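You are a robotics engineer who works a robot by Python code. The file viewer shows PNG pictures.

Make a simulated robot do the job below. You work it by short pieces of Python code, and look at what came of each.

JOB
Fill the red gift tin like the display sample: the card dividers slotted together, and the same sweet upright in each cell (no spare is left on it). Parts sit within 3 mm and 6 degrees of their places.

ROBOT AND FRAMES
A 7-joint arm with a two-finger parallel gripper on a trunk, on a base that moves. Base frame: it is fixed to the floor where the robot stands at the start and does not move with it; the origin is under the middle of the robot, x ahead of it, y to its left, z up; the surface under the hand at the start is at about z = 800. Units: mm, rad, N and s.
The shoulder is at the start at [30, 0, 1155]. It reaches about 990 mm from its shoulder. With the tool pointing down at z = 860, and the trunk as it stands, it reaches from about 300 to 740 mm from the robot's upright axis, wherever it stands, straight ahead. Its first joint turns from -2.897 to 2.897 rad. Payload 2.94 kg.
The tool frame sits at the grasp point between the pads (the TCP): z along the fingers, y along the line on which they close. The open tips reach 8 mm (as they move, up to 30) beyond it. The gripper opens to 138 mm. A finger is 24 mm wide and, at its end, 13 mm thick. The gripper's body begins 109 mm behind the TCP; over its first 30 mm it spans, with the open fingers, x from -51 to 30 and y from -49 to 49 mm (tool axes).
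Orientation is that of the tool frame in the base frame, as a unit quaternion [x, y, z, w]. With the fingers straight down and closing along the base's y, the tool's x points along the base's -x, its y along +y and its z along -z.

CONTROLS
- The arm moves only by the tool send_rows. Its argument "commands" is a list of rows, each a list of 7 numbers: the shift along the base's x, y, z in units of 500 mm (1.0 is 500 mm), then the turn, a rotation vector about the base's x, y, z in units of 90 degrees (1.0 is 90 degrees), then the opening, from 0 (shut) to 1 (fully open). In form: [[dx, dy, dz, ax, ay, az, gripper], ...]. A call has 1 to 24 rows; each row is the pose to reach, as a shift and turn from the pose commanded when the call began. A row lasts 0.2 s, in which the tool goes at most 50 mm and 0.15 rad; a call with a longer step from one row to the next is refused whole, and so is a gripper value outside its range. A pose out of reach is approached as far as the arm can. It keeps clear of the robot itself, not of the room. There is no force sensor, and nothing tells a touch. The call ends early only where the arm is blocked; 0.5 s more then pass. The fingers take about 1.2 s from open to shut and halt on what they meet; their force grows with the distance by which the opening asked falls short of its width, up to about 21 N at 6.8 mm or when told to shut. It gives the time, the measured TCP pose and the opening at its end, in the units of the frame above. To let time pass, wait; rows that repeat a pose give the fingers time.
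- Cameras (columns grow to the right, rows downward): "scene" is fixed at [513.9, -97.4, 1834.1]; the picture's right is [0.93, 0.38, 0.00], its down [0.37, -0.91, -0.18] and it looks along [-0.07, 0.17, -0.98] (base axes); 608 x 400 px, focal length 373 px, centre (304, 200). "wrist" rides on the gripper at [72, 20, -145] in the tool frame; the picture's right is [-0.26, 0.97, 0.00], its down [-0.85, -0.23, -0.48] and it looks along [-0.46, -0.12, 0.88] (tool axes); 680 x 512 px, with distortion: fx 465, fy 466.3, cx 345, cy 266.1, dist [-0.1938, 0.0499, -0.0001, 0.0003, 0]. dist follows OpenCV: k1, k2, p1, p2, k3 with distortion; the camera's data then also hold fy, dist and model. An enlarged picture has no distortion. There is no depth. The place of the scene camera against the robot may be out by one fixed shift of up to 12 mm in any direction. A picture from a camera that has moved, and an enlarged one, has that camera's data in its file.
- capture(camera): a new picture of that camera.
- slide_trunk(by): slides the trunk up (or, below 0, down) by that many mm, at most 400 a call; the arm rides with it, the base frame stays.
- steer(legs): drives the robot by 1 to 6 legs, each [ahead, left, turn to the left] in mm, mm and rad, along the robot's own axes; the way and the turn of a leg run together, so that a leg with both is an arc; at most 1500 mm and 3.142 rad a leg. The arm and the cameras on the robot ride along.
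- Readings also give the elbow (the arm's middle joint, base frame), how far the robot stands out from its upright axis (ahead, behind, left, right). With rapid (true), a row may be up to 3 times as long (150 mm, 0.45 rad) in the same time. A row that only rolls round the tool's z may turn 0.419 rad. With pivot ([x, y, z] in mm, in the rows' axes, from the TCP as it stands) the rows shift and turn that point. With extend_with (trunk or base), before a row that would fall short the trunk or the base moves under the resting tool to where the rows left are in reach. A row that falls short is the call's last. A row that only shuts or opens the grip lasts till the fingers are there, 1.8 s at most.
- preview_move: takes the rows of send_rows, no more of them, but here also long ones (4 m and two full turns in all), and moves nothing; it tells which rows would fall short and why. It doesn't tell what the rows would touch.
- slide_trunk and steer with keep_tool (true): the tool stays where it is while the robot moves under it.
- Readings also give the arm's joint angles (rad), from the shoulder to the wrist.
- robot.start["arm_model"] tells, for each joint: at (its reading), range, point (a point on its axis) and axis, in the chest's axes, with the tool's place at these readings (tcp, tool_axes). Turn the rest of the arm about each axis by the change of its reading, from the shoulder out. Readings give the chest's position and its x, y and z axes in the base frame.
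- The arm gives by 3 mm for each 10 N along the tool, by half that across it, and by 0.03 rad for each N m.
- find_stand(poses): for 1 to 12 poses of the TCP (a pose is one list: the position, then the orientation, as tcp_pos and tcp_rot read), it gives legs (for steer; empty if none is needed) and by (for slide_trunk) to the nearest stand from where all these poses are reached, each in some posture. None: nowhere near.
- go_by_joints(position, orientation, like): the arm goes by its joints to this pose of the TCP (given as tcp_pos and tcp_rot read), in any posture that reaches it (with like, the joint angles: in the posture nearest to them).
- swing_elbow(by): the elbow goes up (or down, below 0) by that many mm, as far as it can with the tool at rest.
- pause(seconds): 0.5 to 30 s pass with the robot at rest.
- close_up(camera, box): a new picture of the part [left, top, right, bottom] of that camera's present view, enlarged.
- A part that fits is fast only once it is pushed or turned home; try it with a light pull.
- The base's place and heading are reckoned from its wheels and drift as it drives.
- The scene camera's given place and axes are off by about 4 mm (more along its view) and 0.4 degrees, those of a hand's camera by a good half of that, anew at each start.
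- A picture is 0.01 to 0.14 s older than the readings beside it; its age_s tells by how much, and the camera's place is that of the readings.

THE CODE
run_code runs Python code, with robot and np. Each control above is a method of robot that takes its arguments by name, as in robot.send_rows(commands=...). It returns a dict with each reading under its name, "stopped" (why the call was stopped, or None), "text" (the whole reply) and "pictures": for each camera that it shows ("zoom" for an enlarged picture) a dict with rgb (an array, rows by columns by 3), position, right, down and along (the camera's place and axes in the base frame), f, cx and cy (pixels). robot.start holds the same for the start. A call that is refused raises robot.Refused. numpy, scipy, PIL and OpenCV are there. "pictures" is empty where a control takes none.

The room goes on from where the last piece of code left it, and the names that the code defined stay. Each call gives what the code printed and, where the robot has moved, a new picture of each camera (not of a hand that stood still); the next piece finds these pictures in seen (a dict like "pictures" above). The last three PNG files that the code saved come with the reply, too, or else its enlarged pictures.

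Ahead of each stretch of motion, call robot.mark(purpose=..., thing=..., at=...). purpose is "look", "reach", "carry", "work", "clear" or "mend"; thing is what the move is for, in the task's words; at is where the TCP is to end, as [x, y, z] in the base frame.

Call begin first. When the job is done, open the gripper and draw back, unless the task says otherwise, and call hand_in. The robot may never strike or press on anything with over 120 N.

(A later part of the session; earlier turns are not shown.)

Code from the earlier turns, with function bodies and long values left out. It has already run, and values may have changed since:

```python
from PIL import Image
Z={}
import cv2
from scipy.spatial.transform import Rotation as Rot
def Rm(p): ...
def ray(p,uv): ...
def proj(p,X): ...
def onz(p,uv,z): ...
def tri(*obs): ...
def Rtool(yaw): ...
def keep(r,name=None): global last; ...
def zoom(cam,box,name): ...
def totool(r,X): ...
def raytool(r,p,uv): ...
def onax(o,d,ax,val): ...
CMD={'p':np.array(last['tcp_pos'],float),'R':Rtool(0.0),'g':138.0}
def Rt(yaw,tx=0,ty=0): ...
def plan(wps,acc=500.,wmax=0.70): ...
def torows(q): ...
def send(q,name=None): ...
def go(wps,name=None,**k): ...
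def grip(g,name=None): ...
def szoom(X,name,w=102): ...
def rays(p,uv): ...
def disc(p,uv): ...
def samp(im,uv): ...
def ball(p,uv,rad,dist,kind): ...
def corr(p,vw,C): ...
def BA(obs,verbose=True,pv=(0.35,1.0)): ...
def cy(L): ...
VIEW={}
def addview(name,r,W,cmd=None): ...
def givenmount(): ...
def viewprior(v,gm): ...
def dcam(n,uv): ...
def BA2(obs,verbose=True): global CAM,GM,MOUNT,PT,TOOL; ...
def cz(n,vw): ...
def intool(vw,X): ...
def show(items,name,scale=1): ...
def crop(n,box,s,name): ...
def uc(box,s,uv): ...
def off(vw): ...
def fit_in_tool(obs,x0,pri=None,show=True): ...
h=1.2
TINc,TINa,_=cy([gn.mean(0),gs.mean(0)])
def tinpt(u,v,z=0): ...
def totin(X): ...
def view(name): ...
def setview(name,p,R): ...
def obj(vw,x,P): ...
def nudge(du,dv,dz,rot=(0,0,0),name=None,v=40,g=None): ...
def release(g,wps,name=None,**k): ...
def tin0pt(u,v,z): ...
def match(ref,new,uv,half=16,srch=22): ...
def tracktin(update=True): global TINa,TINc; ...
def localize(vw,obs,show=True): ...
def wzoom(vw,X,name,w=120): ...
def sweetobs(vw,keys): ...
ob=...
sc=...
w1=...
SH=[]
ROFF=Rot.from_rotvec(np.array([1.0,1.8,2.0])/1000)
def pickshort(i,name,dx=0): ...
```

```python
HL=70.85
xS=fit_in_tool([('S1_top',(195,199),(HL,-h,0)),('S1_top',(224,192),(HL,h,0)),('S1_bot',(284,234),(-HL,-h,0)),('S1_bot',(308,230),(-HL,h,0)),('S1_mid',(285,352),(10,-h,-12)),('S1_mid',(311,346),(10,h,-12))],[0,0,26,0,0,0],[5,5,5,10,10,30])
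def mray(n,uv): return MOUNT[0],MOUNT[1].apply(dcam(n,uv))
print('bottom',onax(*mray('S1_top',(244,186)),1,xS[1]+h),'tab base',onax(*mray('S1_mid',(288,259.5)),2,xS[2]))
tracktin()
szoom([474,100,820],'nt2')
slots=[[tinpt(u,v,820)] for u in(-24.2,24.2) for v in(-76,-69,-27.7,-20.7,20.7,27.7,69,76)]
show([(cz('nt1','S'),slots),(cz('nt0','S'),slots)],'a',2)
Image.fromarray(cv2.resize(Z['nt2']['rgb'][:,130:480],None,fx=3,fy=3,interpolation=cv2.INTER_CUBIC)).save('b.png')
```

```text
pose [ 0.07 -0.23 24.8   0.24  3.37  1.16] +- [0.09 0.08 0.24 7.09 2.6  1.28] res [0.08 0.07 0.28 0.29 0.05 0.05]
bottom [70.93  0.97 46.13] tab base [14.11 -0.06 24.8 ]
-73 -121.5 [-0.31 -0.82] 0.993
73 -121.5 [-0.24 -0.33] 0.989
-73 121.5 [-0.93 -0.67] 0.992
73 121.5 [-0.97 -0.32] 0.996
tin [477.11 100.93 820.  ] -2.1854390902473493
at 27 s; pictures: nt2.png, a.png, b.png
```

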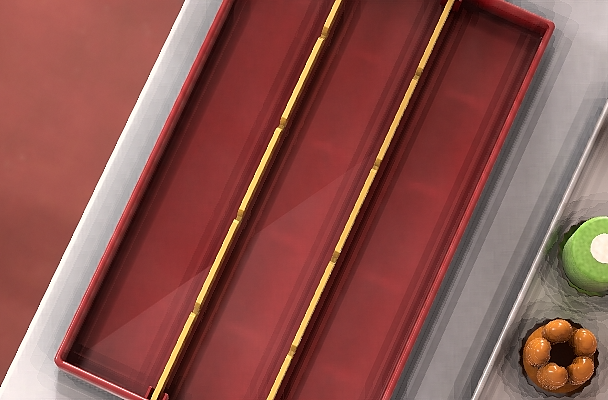

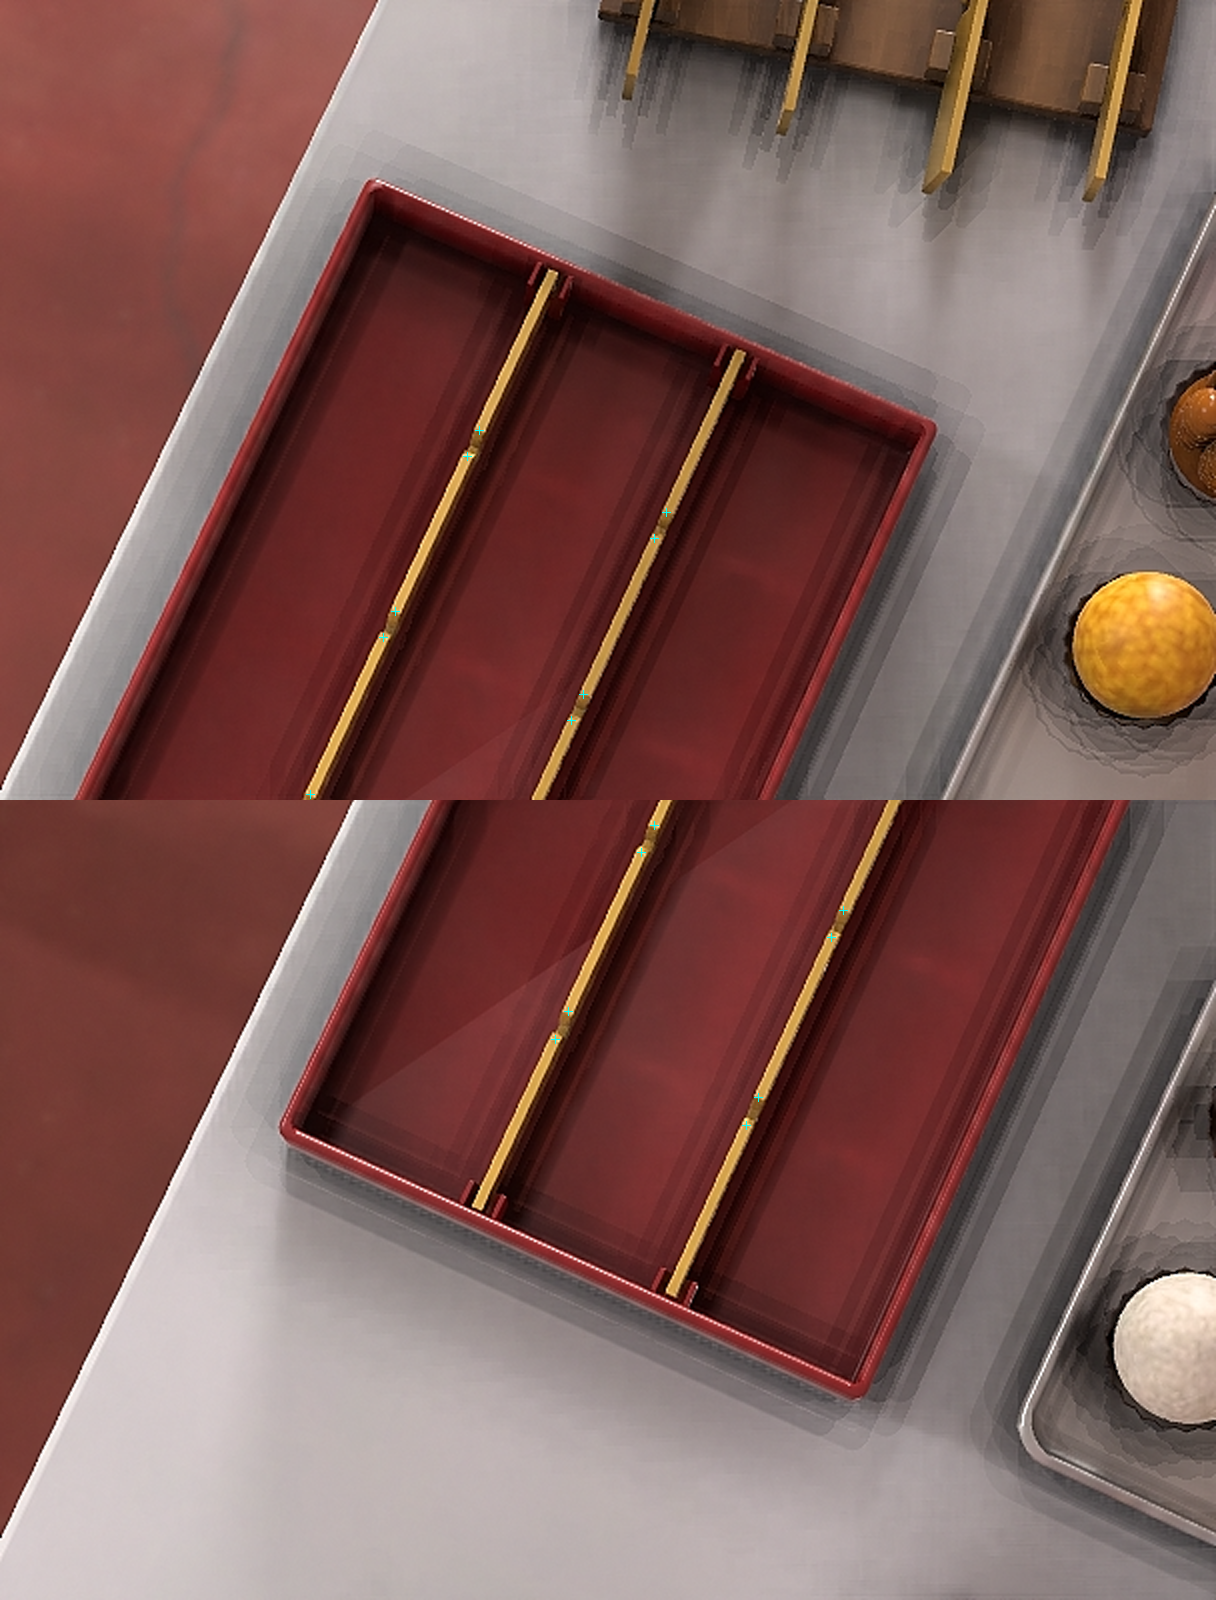

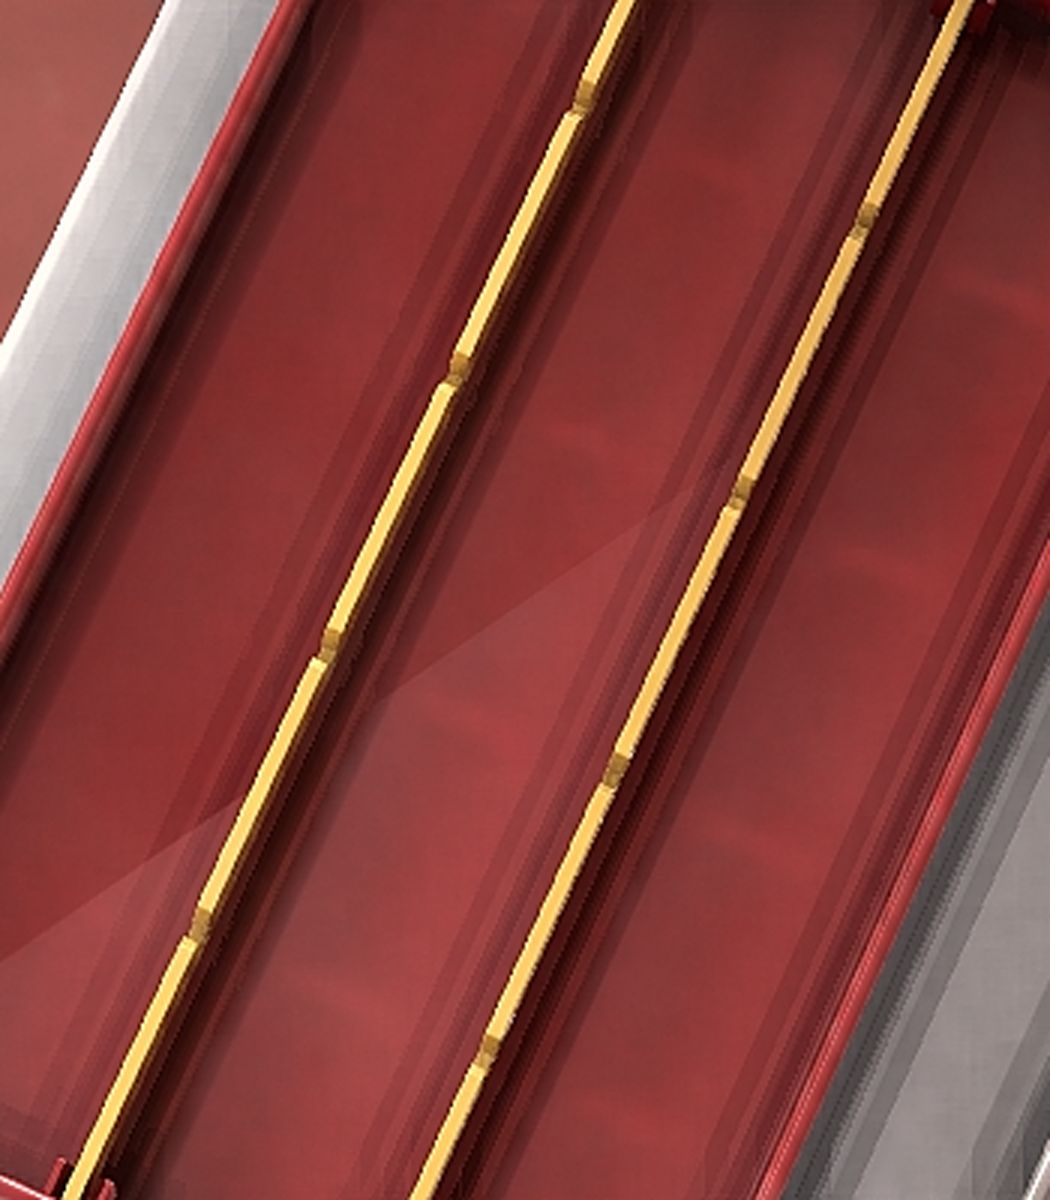

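```python
POFF=np.array([-0.3,-0.2,0.8])
def divpose(x,u,v,zb,th):
    """TCP pose that puts the divider's bottom centre at (u,v,zb), tilted th mrad about the tin's long axis"""
    R=Rot.from_euler('z',TINa,degrees=True)*Rot.from_rotvec([0,th/1000,0])*Rtool(0)
    Ro=Rot.from_rotvec(x[3:]/1000)
    R=R*Rot.from_rotvec([0,x[4]/1000,0]).inv()
    return tinpt(u,v,zb)-R.apply(x[:3]+Ro.apply([0,0,18])),R
def carryshort(x,v,name,k):
    p,R=divpose(x,1.0,v,825.6,-44)
    robot.mark(purpose='carry',thing='short card divider %d'%k,at=[float(a) for a in divpose(x,0,v,802,0)[0]])
    p0=CMD['p'].copy();p=p-POFF
    go([dict(p=[p0[0],p0[1],905],r=22,v=140),dict(p=[p[0],p[1],905],R=ROFF.inv()*R,r=20),dict(p=p,v=90)],name)
    view(name);setview(name,*viewprior(VIEW[name],GM))
    print('ends by readings',totin(obj(name,x,[[HL,0,18],[-HL,0,18]])))
    zoom('wrist',[250,0,400,112],name+'_top');zoom('wrist',[250,95,440,235],name+'_mid')
    szoom(tinpt(0,v,835),name+'_s')
carryshort(xS,-72.5,'T1',1)
```

```text
T1 30.6 [473.1, 30.0, 866.3] [0.023, 0.999, -0.005, 0.024] 2.5 [0.447, 0.648, 0.017, 1.957, 0.003, 0.489, -0.391] [19.3, 223.7, 1155.2] STOP: None
   rows 14 meas-cmd [-0.66  1.05 -1.26] rot mrad [-7.92  1.31 -6.11]
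T1 est-cmd [-0.92  1.51 -1.28] [-7.06 -0.37 -5.6 ]
ends by readings [[-70.35 -70.58 820.23]
 [ 71.19 -71.77 826.82]]
at 31 s; pictures: scene, wrist, T1_top.png, T1_mid.png, T1_s.png
```

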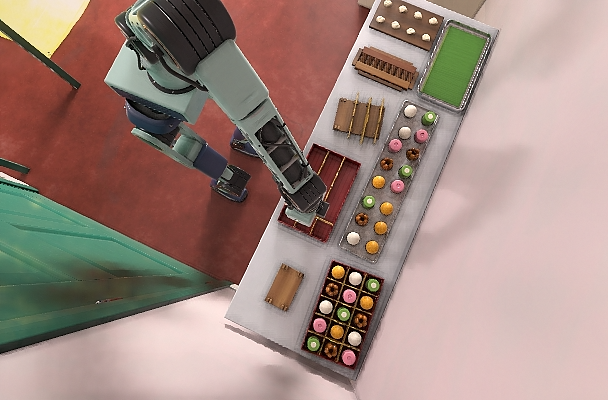

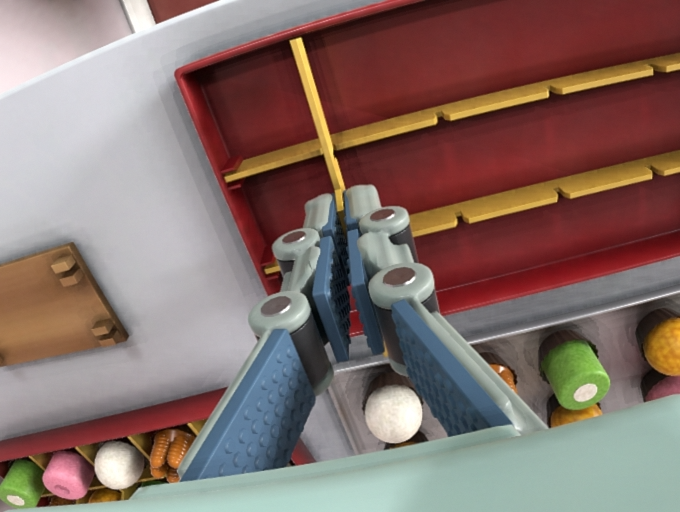

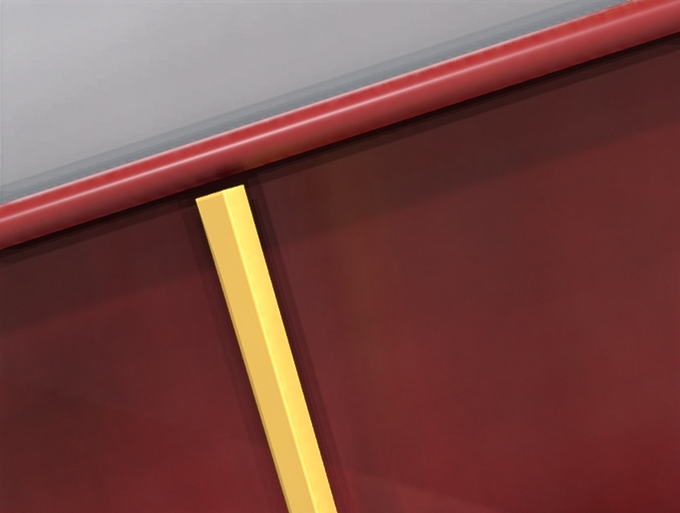

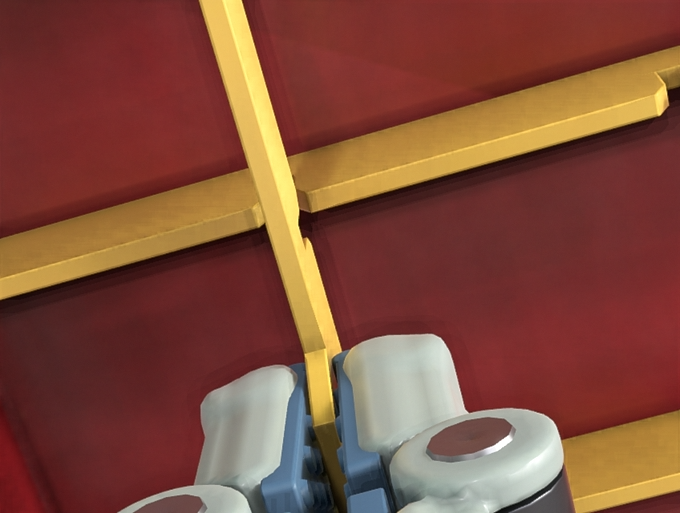

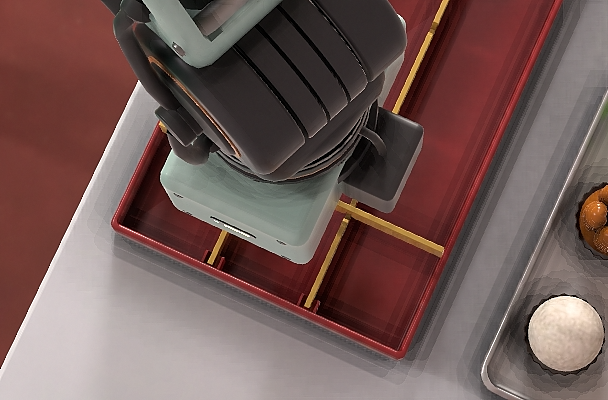

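```python
ob=sweetobs('T1',['G3','W3'])
zoom('wrist',[165,50,300,200],'T1_corner')
localize('T1',ob)
print('ends',totin(obj('T1',xS,[[HL,0,18],[-HL,0,18],[24.2,0,18],[-24.2,0,18],[-HL,0,0]])))
for uv in [(253,210),(256,229),(309,193),(313,212),(654,94),(659,115)]: print(uv,totin(onz(cz('T1_mid','T1'),uv,820)))
for uv in [(220,174),(212,134),(600,55),(50,231)]: print(uv,totin(onz(cz('T1_top','T1'),uv,820)))
print('scene far end',totin(onz(cz('T1_s','S'),(442,251),844.8)))
```

```text
T1 corr [-0.13 -0.48 -0.38  1.77  0.45 -1.98] res [0.21 0.23] true-cmd [-1.05  1.03 -1.66] [-5.3   0.09 -7.58]
ends [[-70.49 -70.85 819.89]
 [ 71.06 -72.33 826.41]
 [-23.89 -71.33 822.04]
 [ 24.46 -71.84 824.26]
 [ 70.23 -72.2  844.39]]
(253, 210) [-25.83 -75.57 820.  ]
(256, 229) [-23.54 -75.92 820.  ]
(309, 193) [-25.95 -68.62 820.  ]
(313, 212) [-23.64 -68.81 820.  ]
(654, 94) [-26.   -27.42 820.  ]
(659, 115) [-23.5  -27.28 820.  ]
(220, 174) [-71.92 -71.19 820.  ]
(212, 134) [-75.13 -70.83 820.  ]
(600, 55) [-71.59 -36.01 820.  ]
(50, 231) [-71.79 -87.67 820.  ]
scene far end [ 70.39 -72.93 844.8 ]
at 31 s; pictures: T1_G3.png, T1_W3.png, T1_corner.png
```

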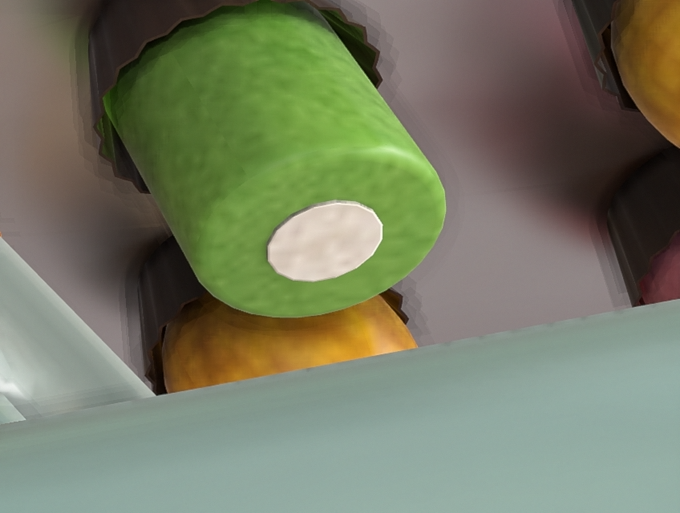

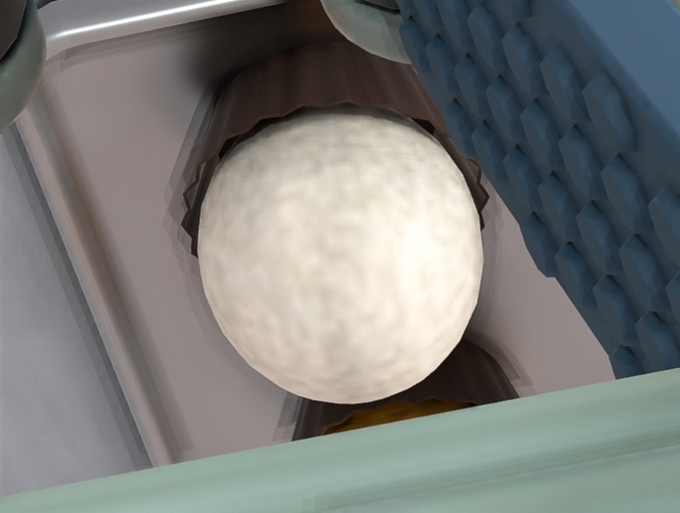

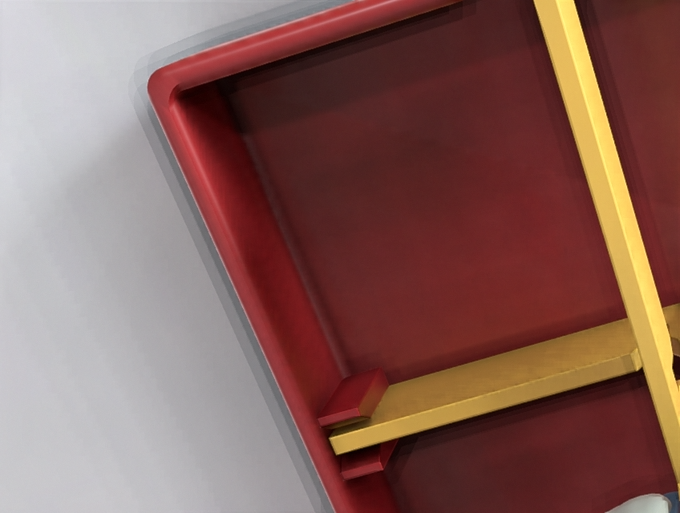

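```python
def insertshort(x,vw,v,k,du=0.0):
    op,oR=off(vw);W=[]
    for (u,z,th,sp,oz) in [(-0.2,820.5,-44,16,op[2]),(-0.7,815.5,-25,16,op[2]),(-0.2,810,0,20,op[2]*.5),(0,801.6,0,25,min(op[2],0)*.4+max(op[2],0)*.8)]:
        p,R=divpose(x,u+du,v,z,th);W.append(dict(p=p-np.r_[op[:2],oz],R=oR.inv()*R,v=sp))
    robot.mark(purpose='work',thing='short card divider %d into the slots of the long dividers'%k,at=[float(a) for a in p])
    n='U%d'%k
    go(W,n);view(n);setview(n,*viewprior(VIEW[n],GM))
    print('ends by readings',totin(obj(n,x,[[HL,0,18],[-HL,0,18]])))
    zoom('wrist',[250,0,400,112],n+'_top');zoom('wrist',[250,95,440,235],n+'_mid')
    szoom(tinpt(0,v,835),n+'_s')
insertshort(xS,'T1',-72.3,1)
```

```text
U1 32.3 [476.3, 29.0, 845.0] [0.017, 1.0, 0.003, 0.003] 2.5 [0.442, 0.721, 0.014, 1.897, -0.005, 0.522, -0.394] [19.3, 223.8, 1155.2] STOP: None
   rows 6 meas-cmd [ 0.9   1.12 -0.06] rot mrad [ 0.72 -2.64 -3.43]
U1 est-cmd [-0.04  1.31  0.37] [ 0.52 -2.69 -3.63]
ends by readings [[-69.74 -71.92 802.45]
 [ 71.96 -71.53 802.82]]
at 32 s; pictures: scene, wrist, U1_top.png, U1_mid.png, U1_s.png
```

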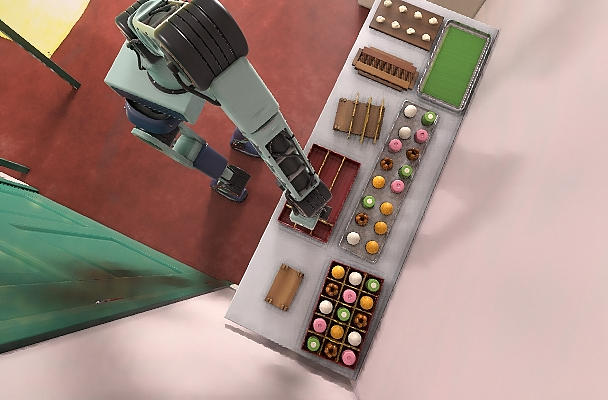

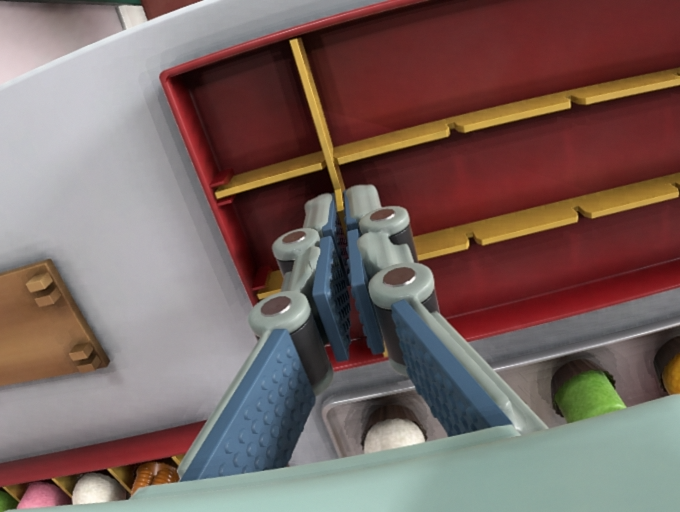

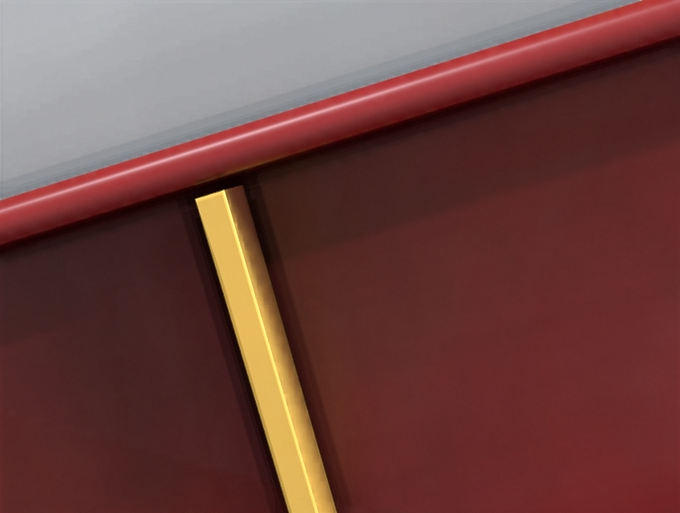

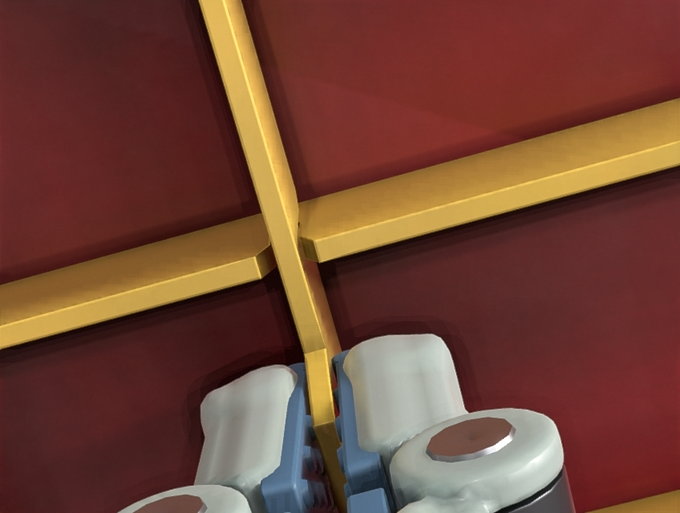

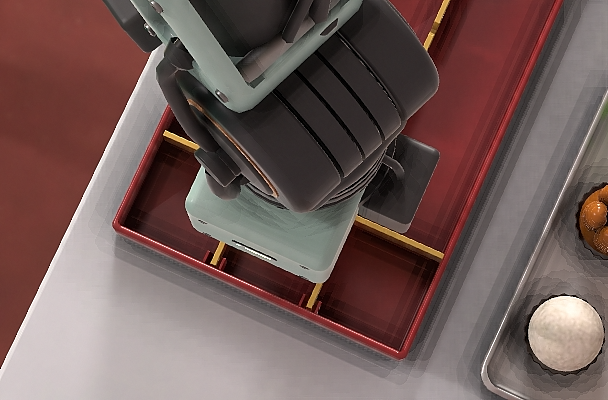

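```python
for uv,xx in [((254,257),25.4),((261,279),23),((315,240),25.4),((320,263),23)]: print(onax(*mray('U1_mid',uv),0,xx))
robot.mark(purpose='clear',thing='short card divider 1',at=[476,29,890])
grip(20,'relS1')
pickshort(1,'S2')
```

```text
[25.4  -3.83 27.23]
[23.   -3.73 26.67]
[25.4   3.08 27.36]
[23.    2.98 26.66]
relS1 32.8 [476.3, 29.0, 844.9] [0.017, 1.0, 0.003, 0.003] 20.0 [0.442, 0.721, 0.014, 1.897, -0.005, 0.522, -0.394] [19.4, 223.7, 1155.2] STOP: None
   rows 1 meas-cmd [ 0.9   1.12 -0.16] rot mrad [ 0.72 -2.64 -3.43]
S2 36.7 [483.8, 349.2, 845.8] [0.649, 0.761, 0.0, 0.002] 2.5 [-0.524, 0.716, -0.288, 1.955, 0.377, 0.52, 1.384] [19.4, 223.8, 1155.2] STOP: None
   rows 15 meas-cmd [ 0.19  0.12 -0.2 ] rot mrad [-1.59 -1.25 -0.9 ]
S2 est-cmd [0.63 0.64 0.38] [-1.93 -1.81 -0.4 ]
at 37 s; pictures: scene, wrist, S2_top.png, S2_mid.png, S2_bot.png
```

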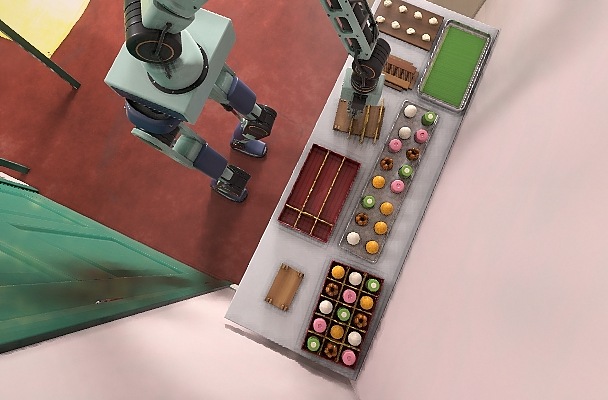

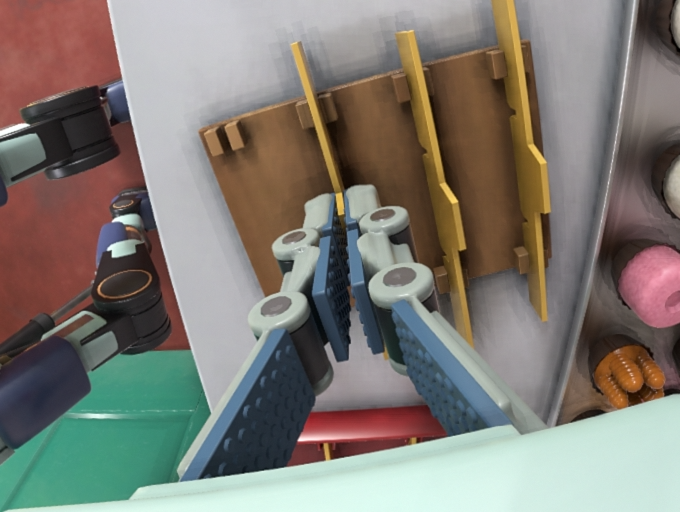

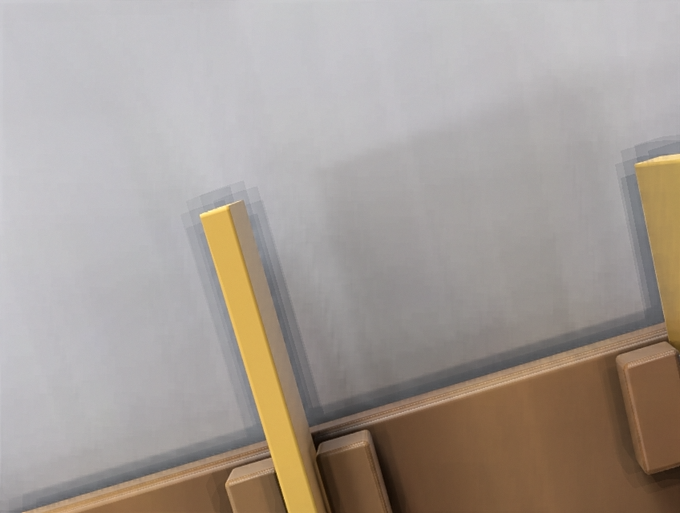

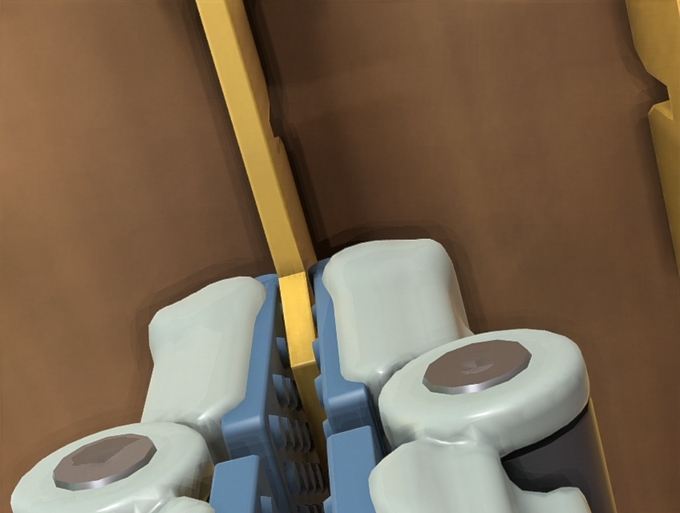

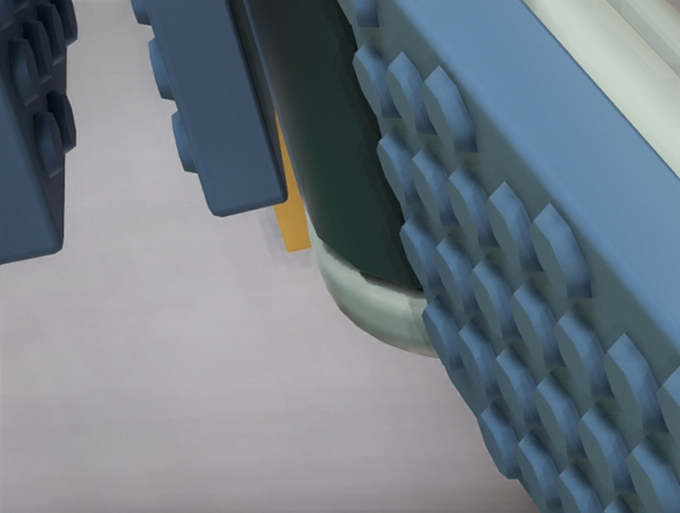

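```python
def fitshort(n,a,b,c,d,e,f):
    return fit_in_tool([(n+'_top',a,(HL,-h,0)),(n+'_top',b,(HL,h,0)),(n+'_bot',c,(-HL,-h,0)),(n+'_bot',d,(-HL,h,0)),(n+'_mid',e,(10,-h,-12)),(n+'_mid',f,(10,h,-12))],[0,0,25,0,0,0],[5,5,5,10,6,30])
xS2=fitshort('S2',(199,214),(229,206),(287,252),(311,248),(290,367),(316,361))
tracktin()
ROFF=Rot.from_rotvec(np.array([-3.0,0.5,-5.0])/1000);POFF=np.array([-0.7,0.7,-0.8])
carryshort(xS2,-24.0,'T2',2)
```

```text
pose [-1.05 -0.19 23.97  4.89  4.13  2.38] +- [0.09 0.08 0.23 7.29 2.47 1.28] res [0.12 0.06 0.24 0.33 0.07 0.05]
-73 -121.5 [ 0.37 -0.98] 0.995
73 -121.5 [ 0.5  -0.26] 0.994
-73 121.5 [-0.74 -0.89] 0.998
73 121.5 [-0.79 -0.15] 0.993
tin [477.56 100.89 820.  ] -2.0595794526262177
T2 40.0 [476.4, 75.8, 867.4] [0.019, 1.0, 0.0, 0.023] 2.5 [0.344, 0.623, 0.009, 2.004, 0.019, 0.473, -0.318] [19.3, 223.7, 1155.2] STOP: None
   rows 14 meas-cmd [ 0.98 -0.75 -0.88] rot mrad [-2.05  2.63 -7.02]
T2 est-cmd [ 0.49 -0.4  -0.48] [-2.27  2.53 -7.32]
ends by readings [[-68.64 -24.7  822.94]
 [ 72.93 -25.37 828.89]]
at 40 s; pictures: scene, wrist, T2_top.png, T2_mid.png, T2_s.png
```

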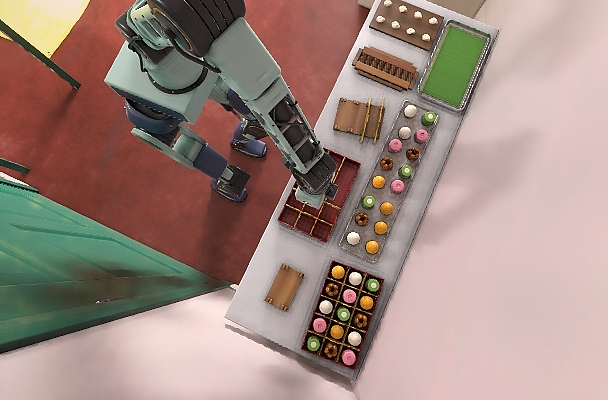

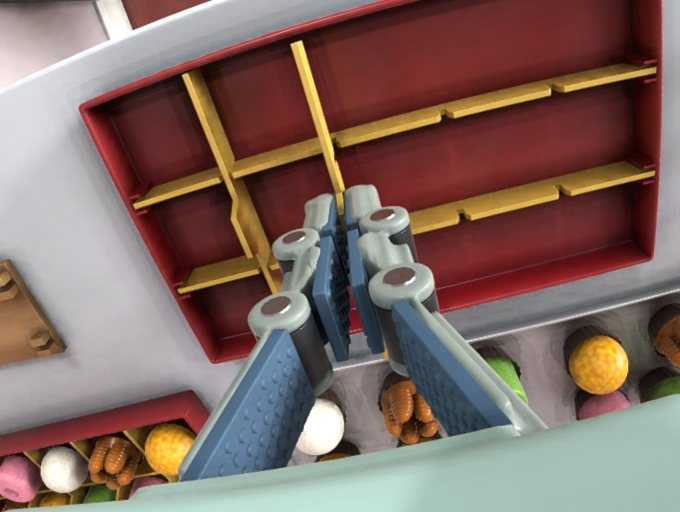

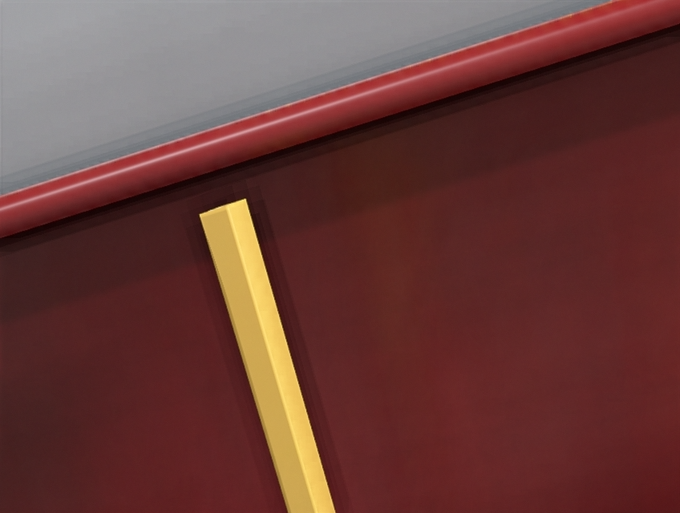

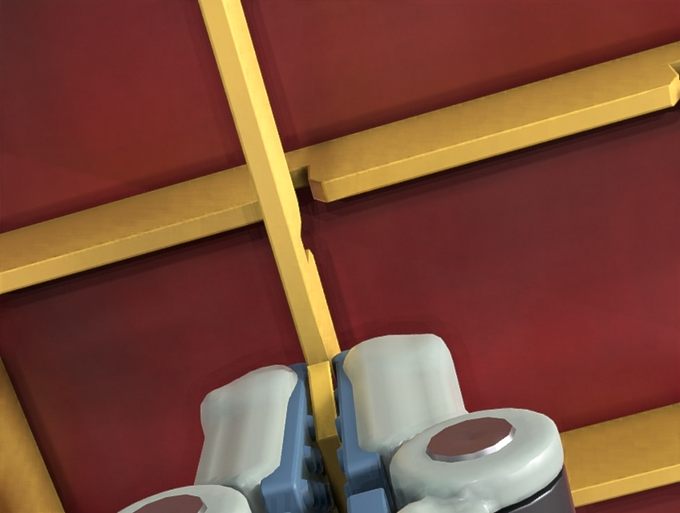

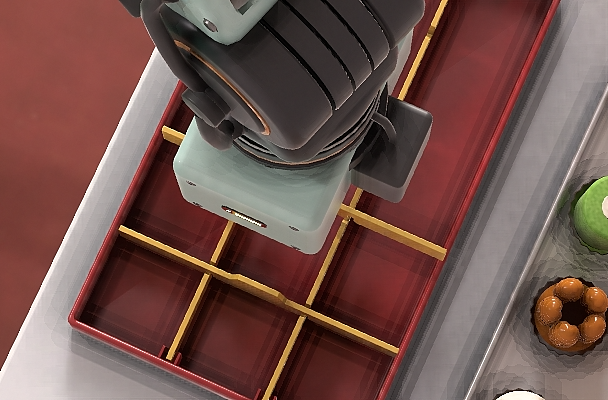

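```python
ob=sweetobs('T2',['Y1'])
ob+=[('T2_mid',(323,182),tinpt(-25.5,-20.7,819.5),0.3),('T2_mid',(328,202),tinpt(-23.1,-20.7,819.5),0.3),('T2_mid',(668,86),tinpt(-25.5,20.7,819.5),0.3),('T2_mid',(673,106),tinpt(-23.1,20.7,819.5),0.3)]
localize('T2',ob)
print('ends',totin(obj('T2',xS2,[[HL,0,18],[-HL,0,18],[24.2,0,18],[-24.2,0,18],[HL,0,0],[-HL,0,0]])))
for uv in [(220,166),(600,48),(50,220)]: print(uv,totin(onz(cz('T2_top','T2'),uv,820)))
print('scene ends',totin(onz(cz('T2_s','S'),(164,130),841)),totin(onz(cz('T2_s','S'),(445,253),847)))
zoom('wrist',[165,60,300,230],'T2_first')
```

```text
T2 corr [-0.05 -0.23 -0.75 -0.47  0.57  1.35] res [0.08 0.09 0.03 0.06 0.21] true-cmd [ 0.44 -0.63 -1.23] [-2.75  3.09 -5.97]
ends [[-68.71 -25.04 822.23]
 [ 72.87 -25.52 828.09]
 [-22.1  -25.2  824.16]
 [ 26.26 -25.36 826.16]
 [-69.45 -24.96 840.21]
 [ 72.12 -25.43 846.08]]
(220, 166) [-71.77 -25.36 820.  ]
(600, 48) [-71.64  10.01 820.  ]
(50, 220) [-71.74 -41.82 820.  ]
scene ends [-67.83 -25.4  841.  ] [ 72.56 -25.73 847.  ]
at 40 s; pictures: T2_Y1.png, T2_first.png
```

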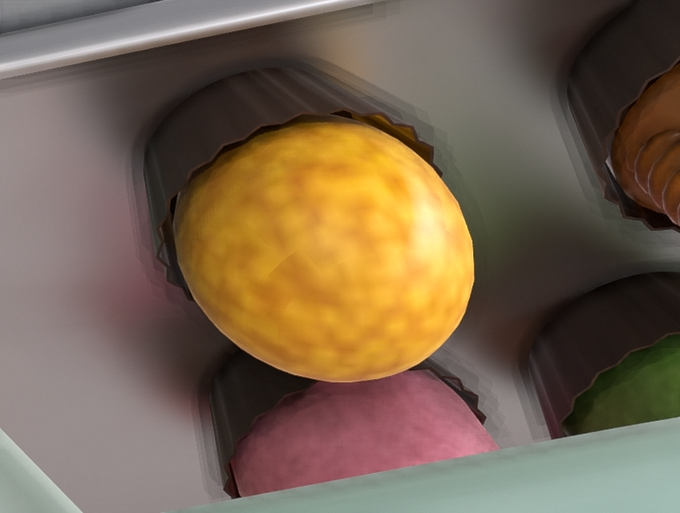

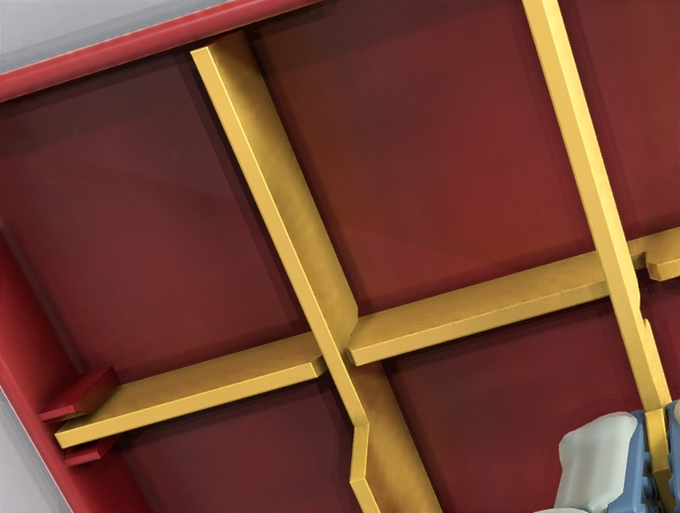

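```python
def insertshort(x,vw,v,k,du=0.0):
    op,oR=off(vw);W=[]
    for (u,z,th,sp,oz) in [(-0.1,820.5,-44,16,op[2]),(-0.7,815.5,-25,16,op[2]),(-0.3,810,0,20,op[2]*.5),(-0.1,801.0,0,25,min(op[2],0)*.2+max(op[2],0)*.8)]:
        p,R=divpose(x,u+du,v,z,th);W.append(dict(p=p-np.r_[op[:2],oz],R=oR.inv()*R,v=sp))
    robot.mark(purpose='work',thing='short card divider %d into the slots of the long dividers'%k,at=[float(a) for a in p])
    n='U%d'%k
    go(W,n);view(n);setview(n,*viewprior(VIEW[n],GM))
    print('ends by readings',totin(obj(n,x,[[HL,0,18],[-HL,0,18]])))
    zoom('wrist',[250,0,400,112],n+'_top');zoom('wrist',[250,95,440,235],n+'_mid')
    szoom(tinpt(0,v,835),n+'_s')
insertshort(xS2,'T2',-24.2,2,du=-0.1)
```

```text
U2 41.6 [474.3, 78.7, 844.2] [0.016, 1.0, 0.001, 0.004] 2.5 [0.326, 0.693, -0.002, 1.969, 0.009, 0.473, -0.307] [19.0, 223.8, 1155.3] STOP: None
   rows 7 meas-cmd [-0.62  1.04  0.98] rot mrad [-0.75 -0.81 -2.02]
U2 est-cmd [-0.55  0.39  1.22] [-2.15 -0.96 -0.88]
ends by readings [[-71.91 -23.37 802.18]
 [ 69.79 -22.99 802.75]]
at 42 s; pictures: scene, wrist, U2_top.png, U2_mid.png, U2_s.png
```

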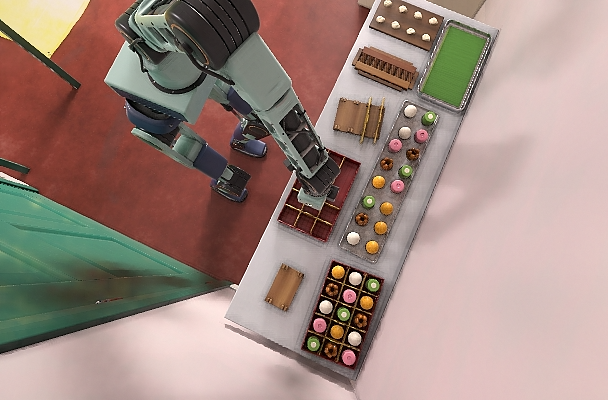

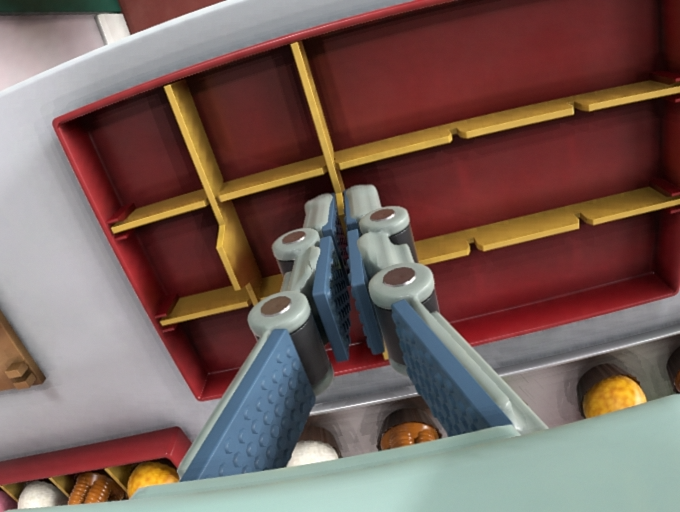

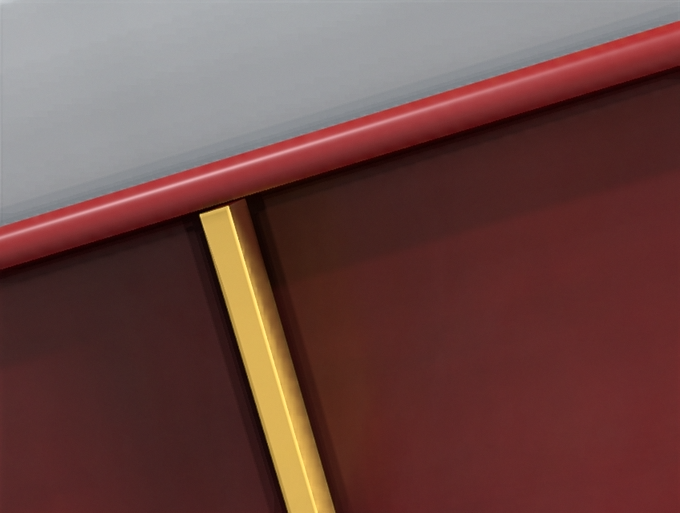

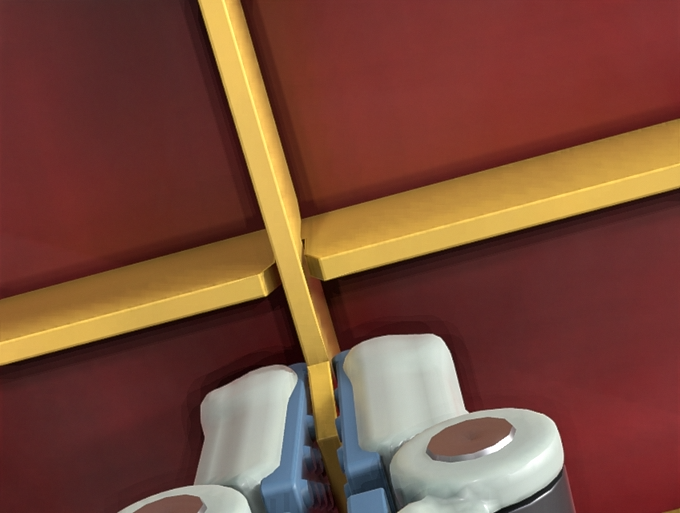

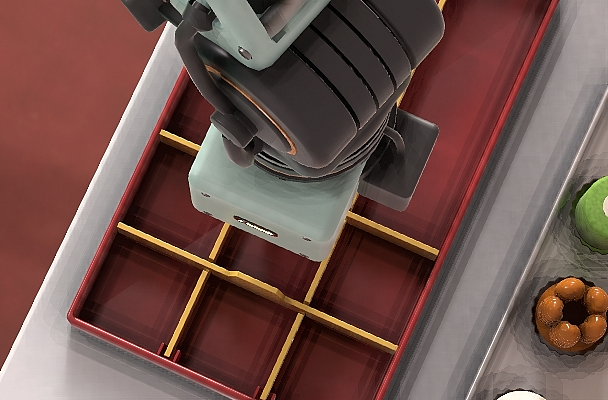

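```python
robot.mark(purpose='clear',thing='short card divider 2',at=[475,78,890])
grip(20,'relS2')
ROFF=Rot.from_rotvec(np.array([0,-1.0,-0.5])/1000)
pickshort(2,'S3',dx=-1.2)
```

```text
relS2 42.2 [475.6, 78.3, 841.9] [0.015, 1.0, 0.001, 0.002] 20.1 [0.325, 0.695, -0.003, 1.97, 0.009, 0.471, -0.305] [19.3, 223.8, 1155.1] STOP: None
   rows 1 meas-cmd [ 0.68  0.64 -1.32] rot mrad [-0.7   3.19 -0.01]
S3 46.1 [522.9, 348.8, 844.7] [0.648, 0.762, -0.001, 0.0] 2.5 [-0.503, 0.787, -0.312, 1.806, 0.386, 0.611, 1.367] [19.4, 223.7, 1155.2] STOP: None
   rows 15 meas-cmd [-0.17 -0.08 -1.3 ] rot mrad [-1.53  0.29 -2.1 ]
S3 est-cmd [ 0.35 -0.02 -0.89] [-2.46  0.59 -1.96]
at 46 s; pictures: scene, wrist, S3_top.png, S3_mid.png, S3_bot.png
```

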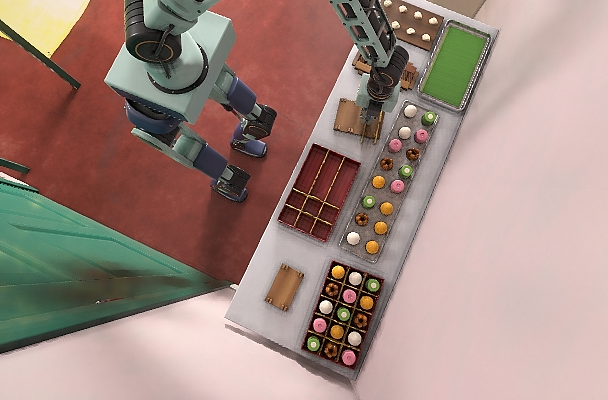

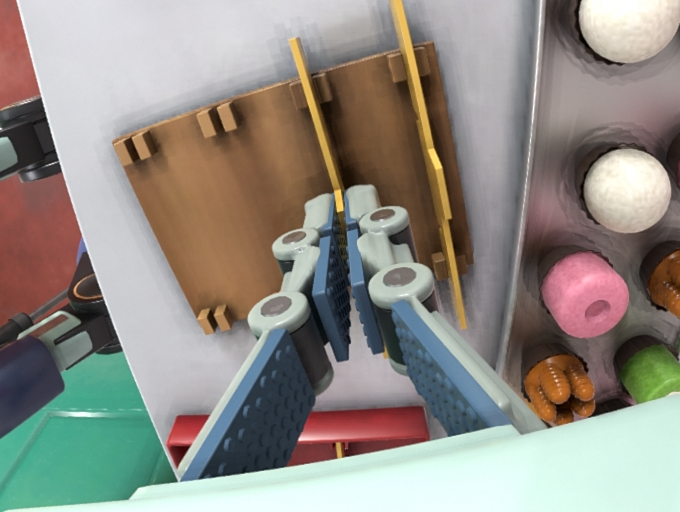

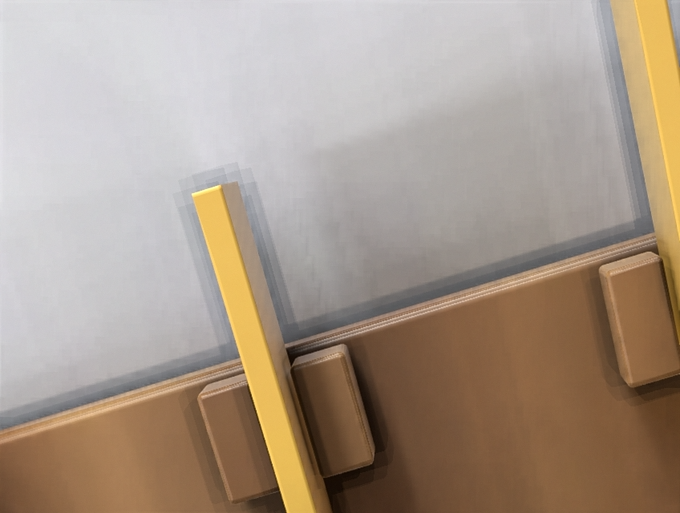

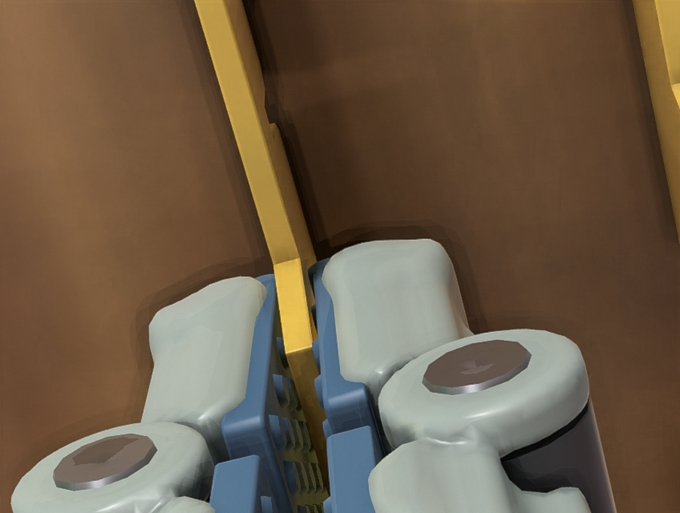

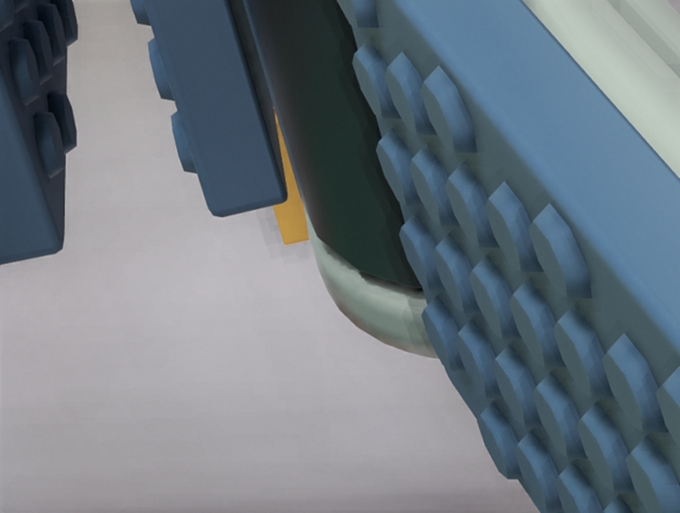

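```python
xS3=fitshort('S3',(192,194),(221,186),(284,245),(308,241),(285,354),(311,348))
tracktin()
ROFF=Rot.from_rotvec(np.array([-3.0,1.5,-6.5])/1000);POFF=np.array([0.0,0.1,-1.0])
carryshort(xS3,24.2,'T3',3)
```

```text
pose [ 0.5  -0.19 23.14  5.4   1.91  1.66] +- [0.08 0.08 0.23 7.32 2.43 1.27] res [0.07 0.03 0.24 0.35 0.09 0.04]
-73 -121.5 [-0.56 -0.12] 0.994
73 -121.5 [-0.59  0.48] 0.988
-73 121.5 [-1.7  -0.06] 0.992
73 121.5 [-1.64  0.51] 0.994
tin [476.6  101.67 820.  ] -2.0947761907749127
T3 49.5 [476.4, 127.8, 868.9] [0.019, 1.0, -0.001, 0.022] 2.5 [0.218, 0.599, -0.009, 2.051, 0.037, 0.449, -0.222] [19.3, 223.8, 1155.2] STOP: None
   rows 14 meas-cmd [-0.75  1.75  1.18] rot mrad [-4.1   3.44 -7.96]
T3 est-cmd [-0.72  1.9   1.37] [-2.23  1.44 -6.44]
ends by readings [[-70.56  26.12 824.85]
 [ 71.    25.88 831.09]]
at 49 s; pictures: scene, wrist, T3_top.png, T3_mid.png, T3_s.png
```

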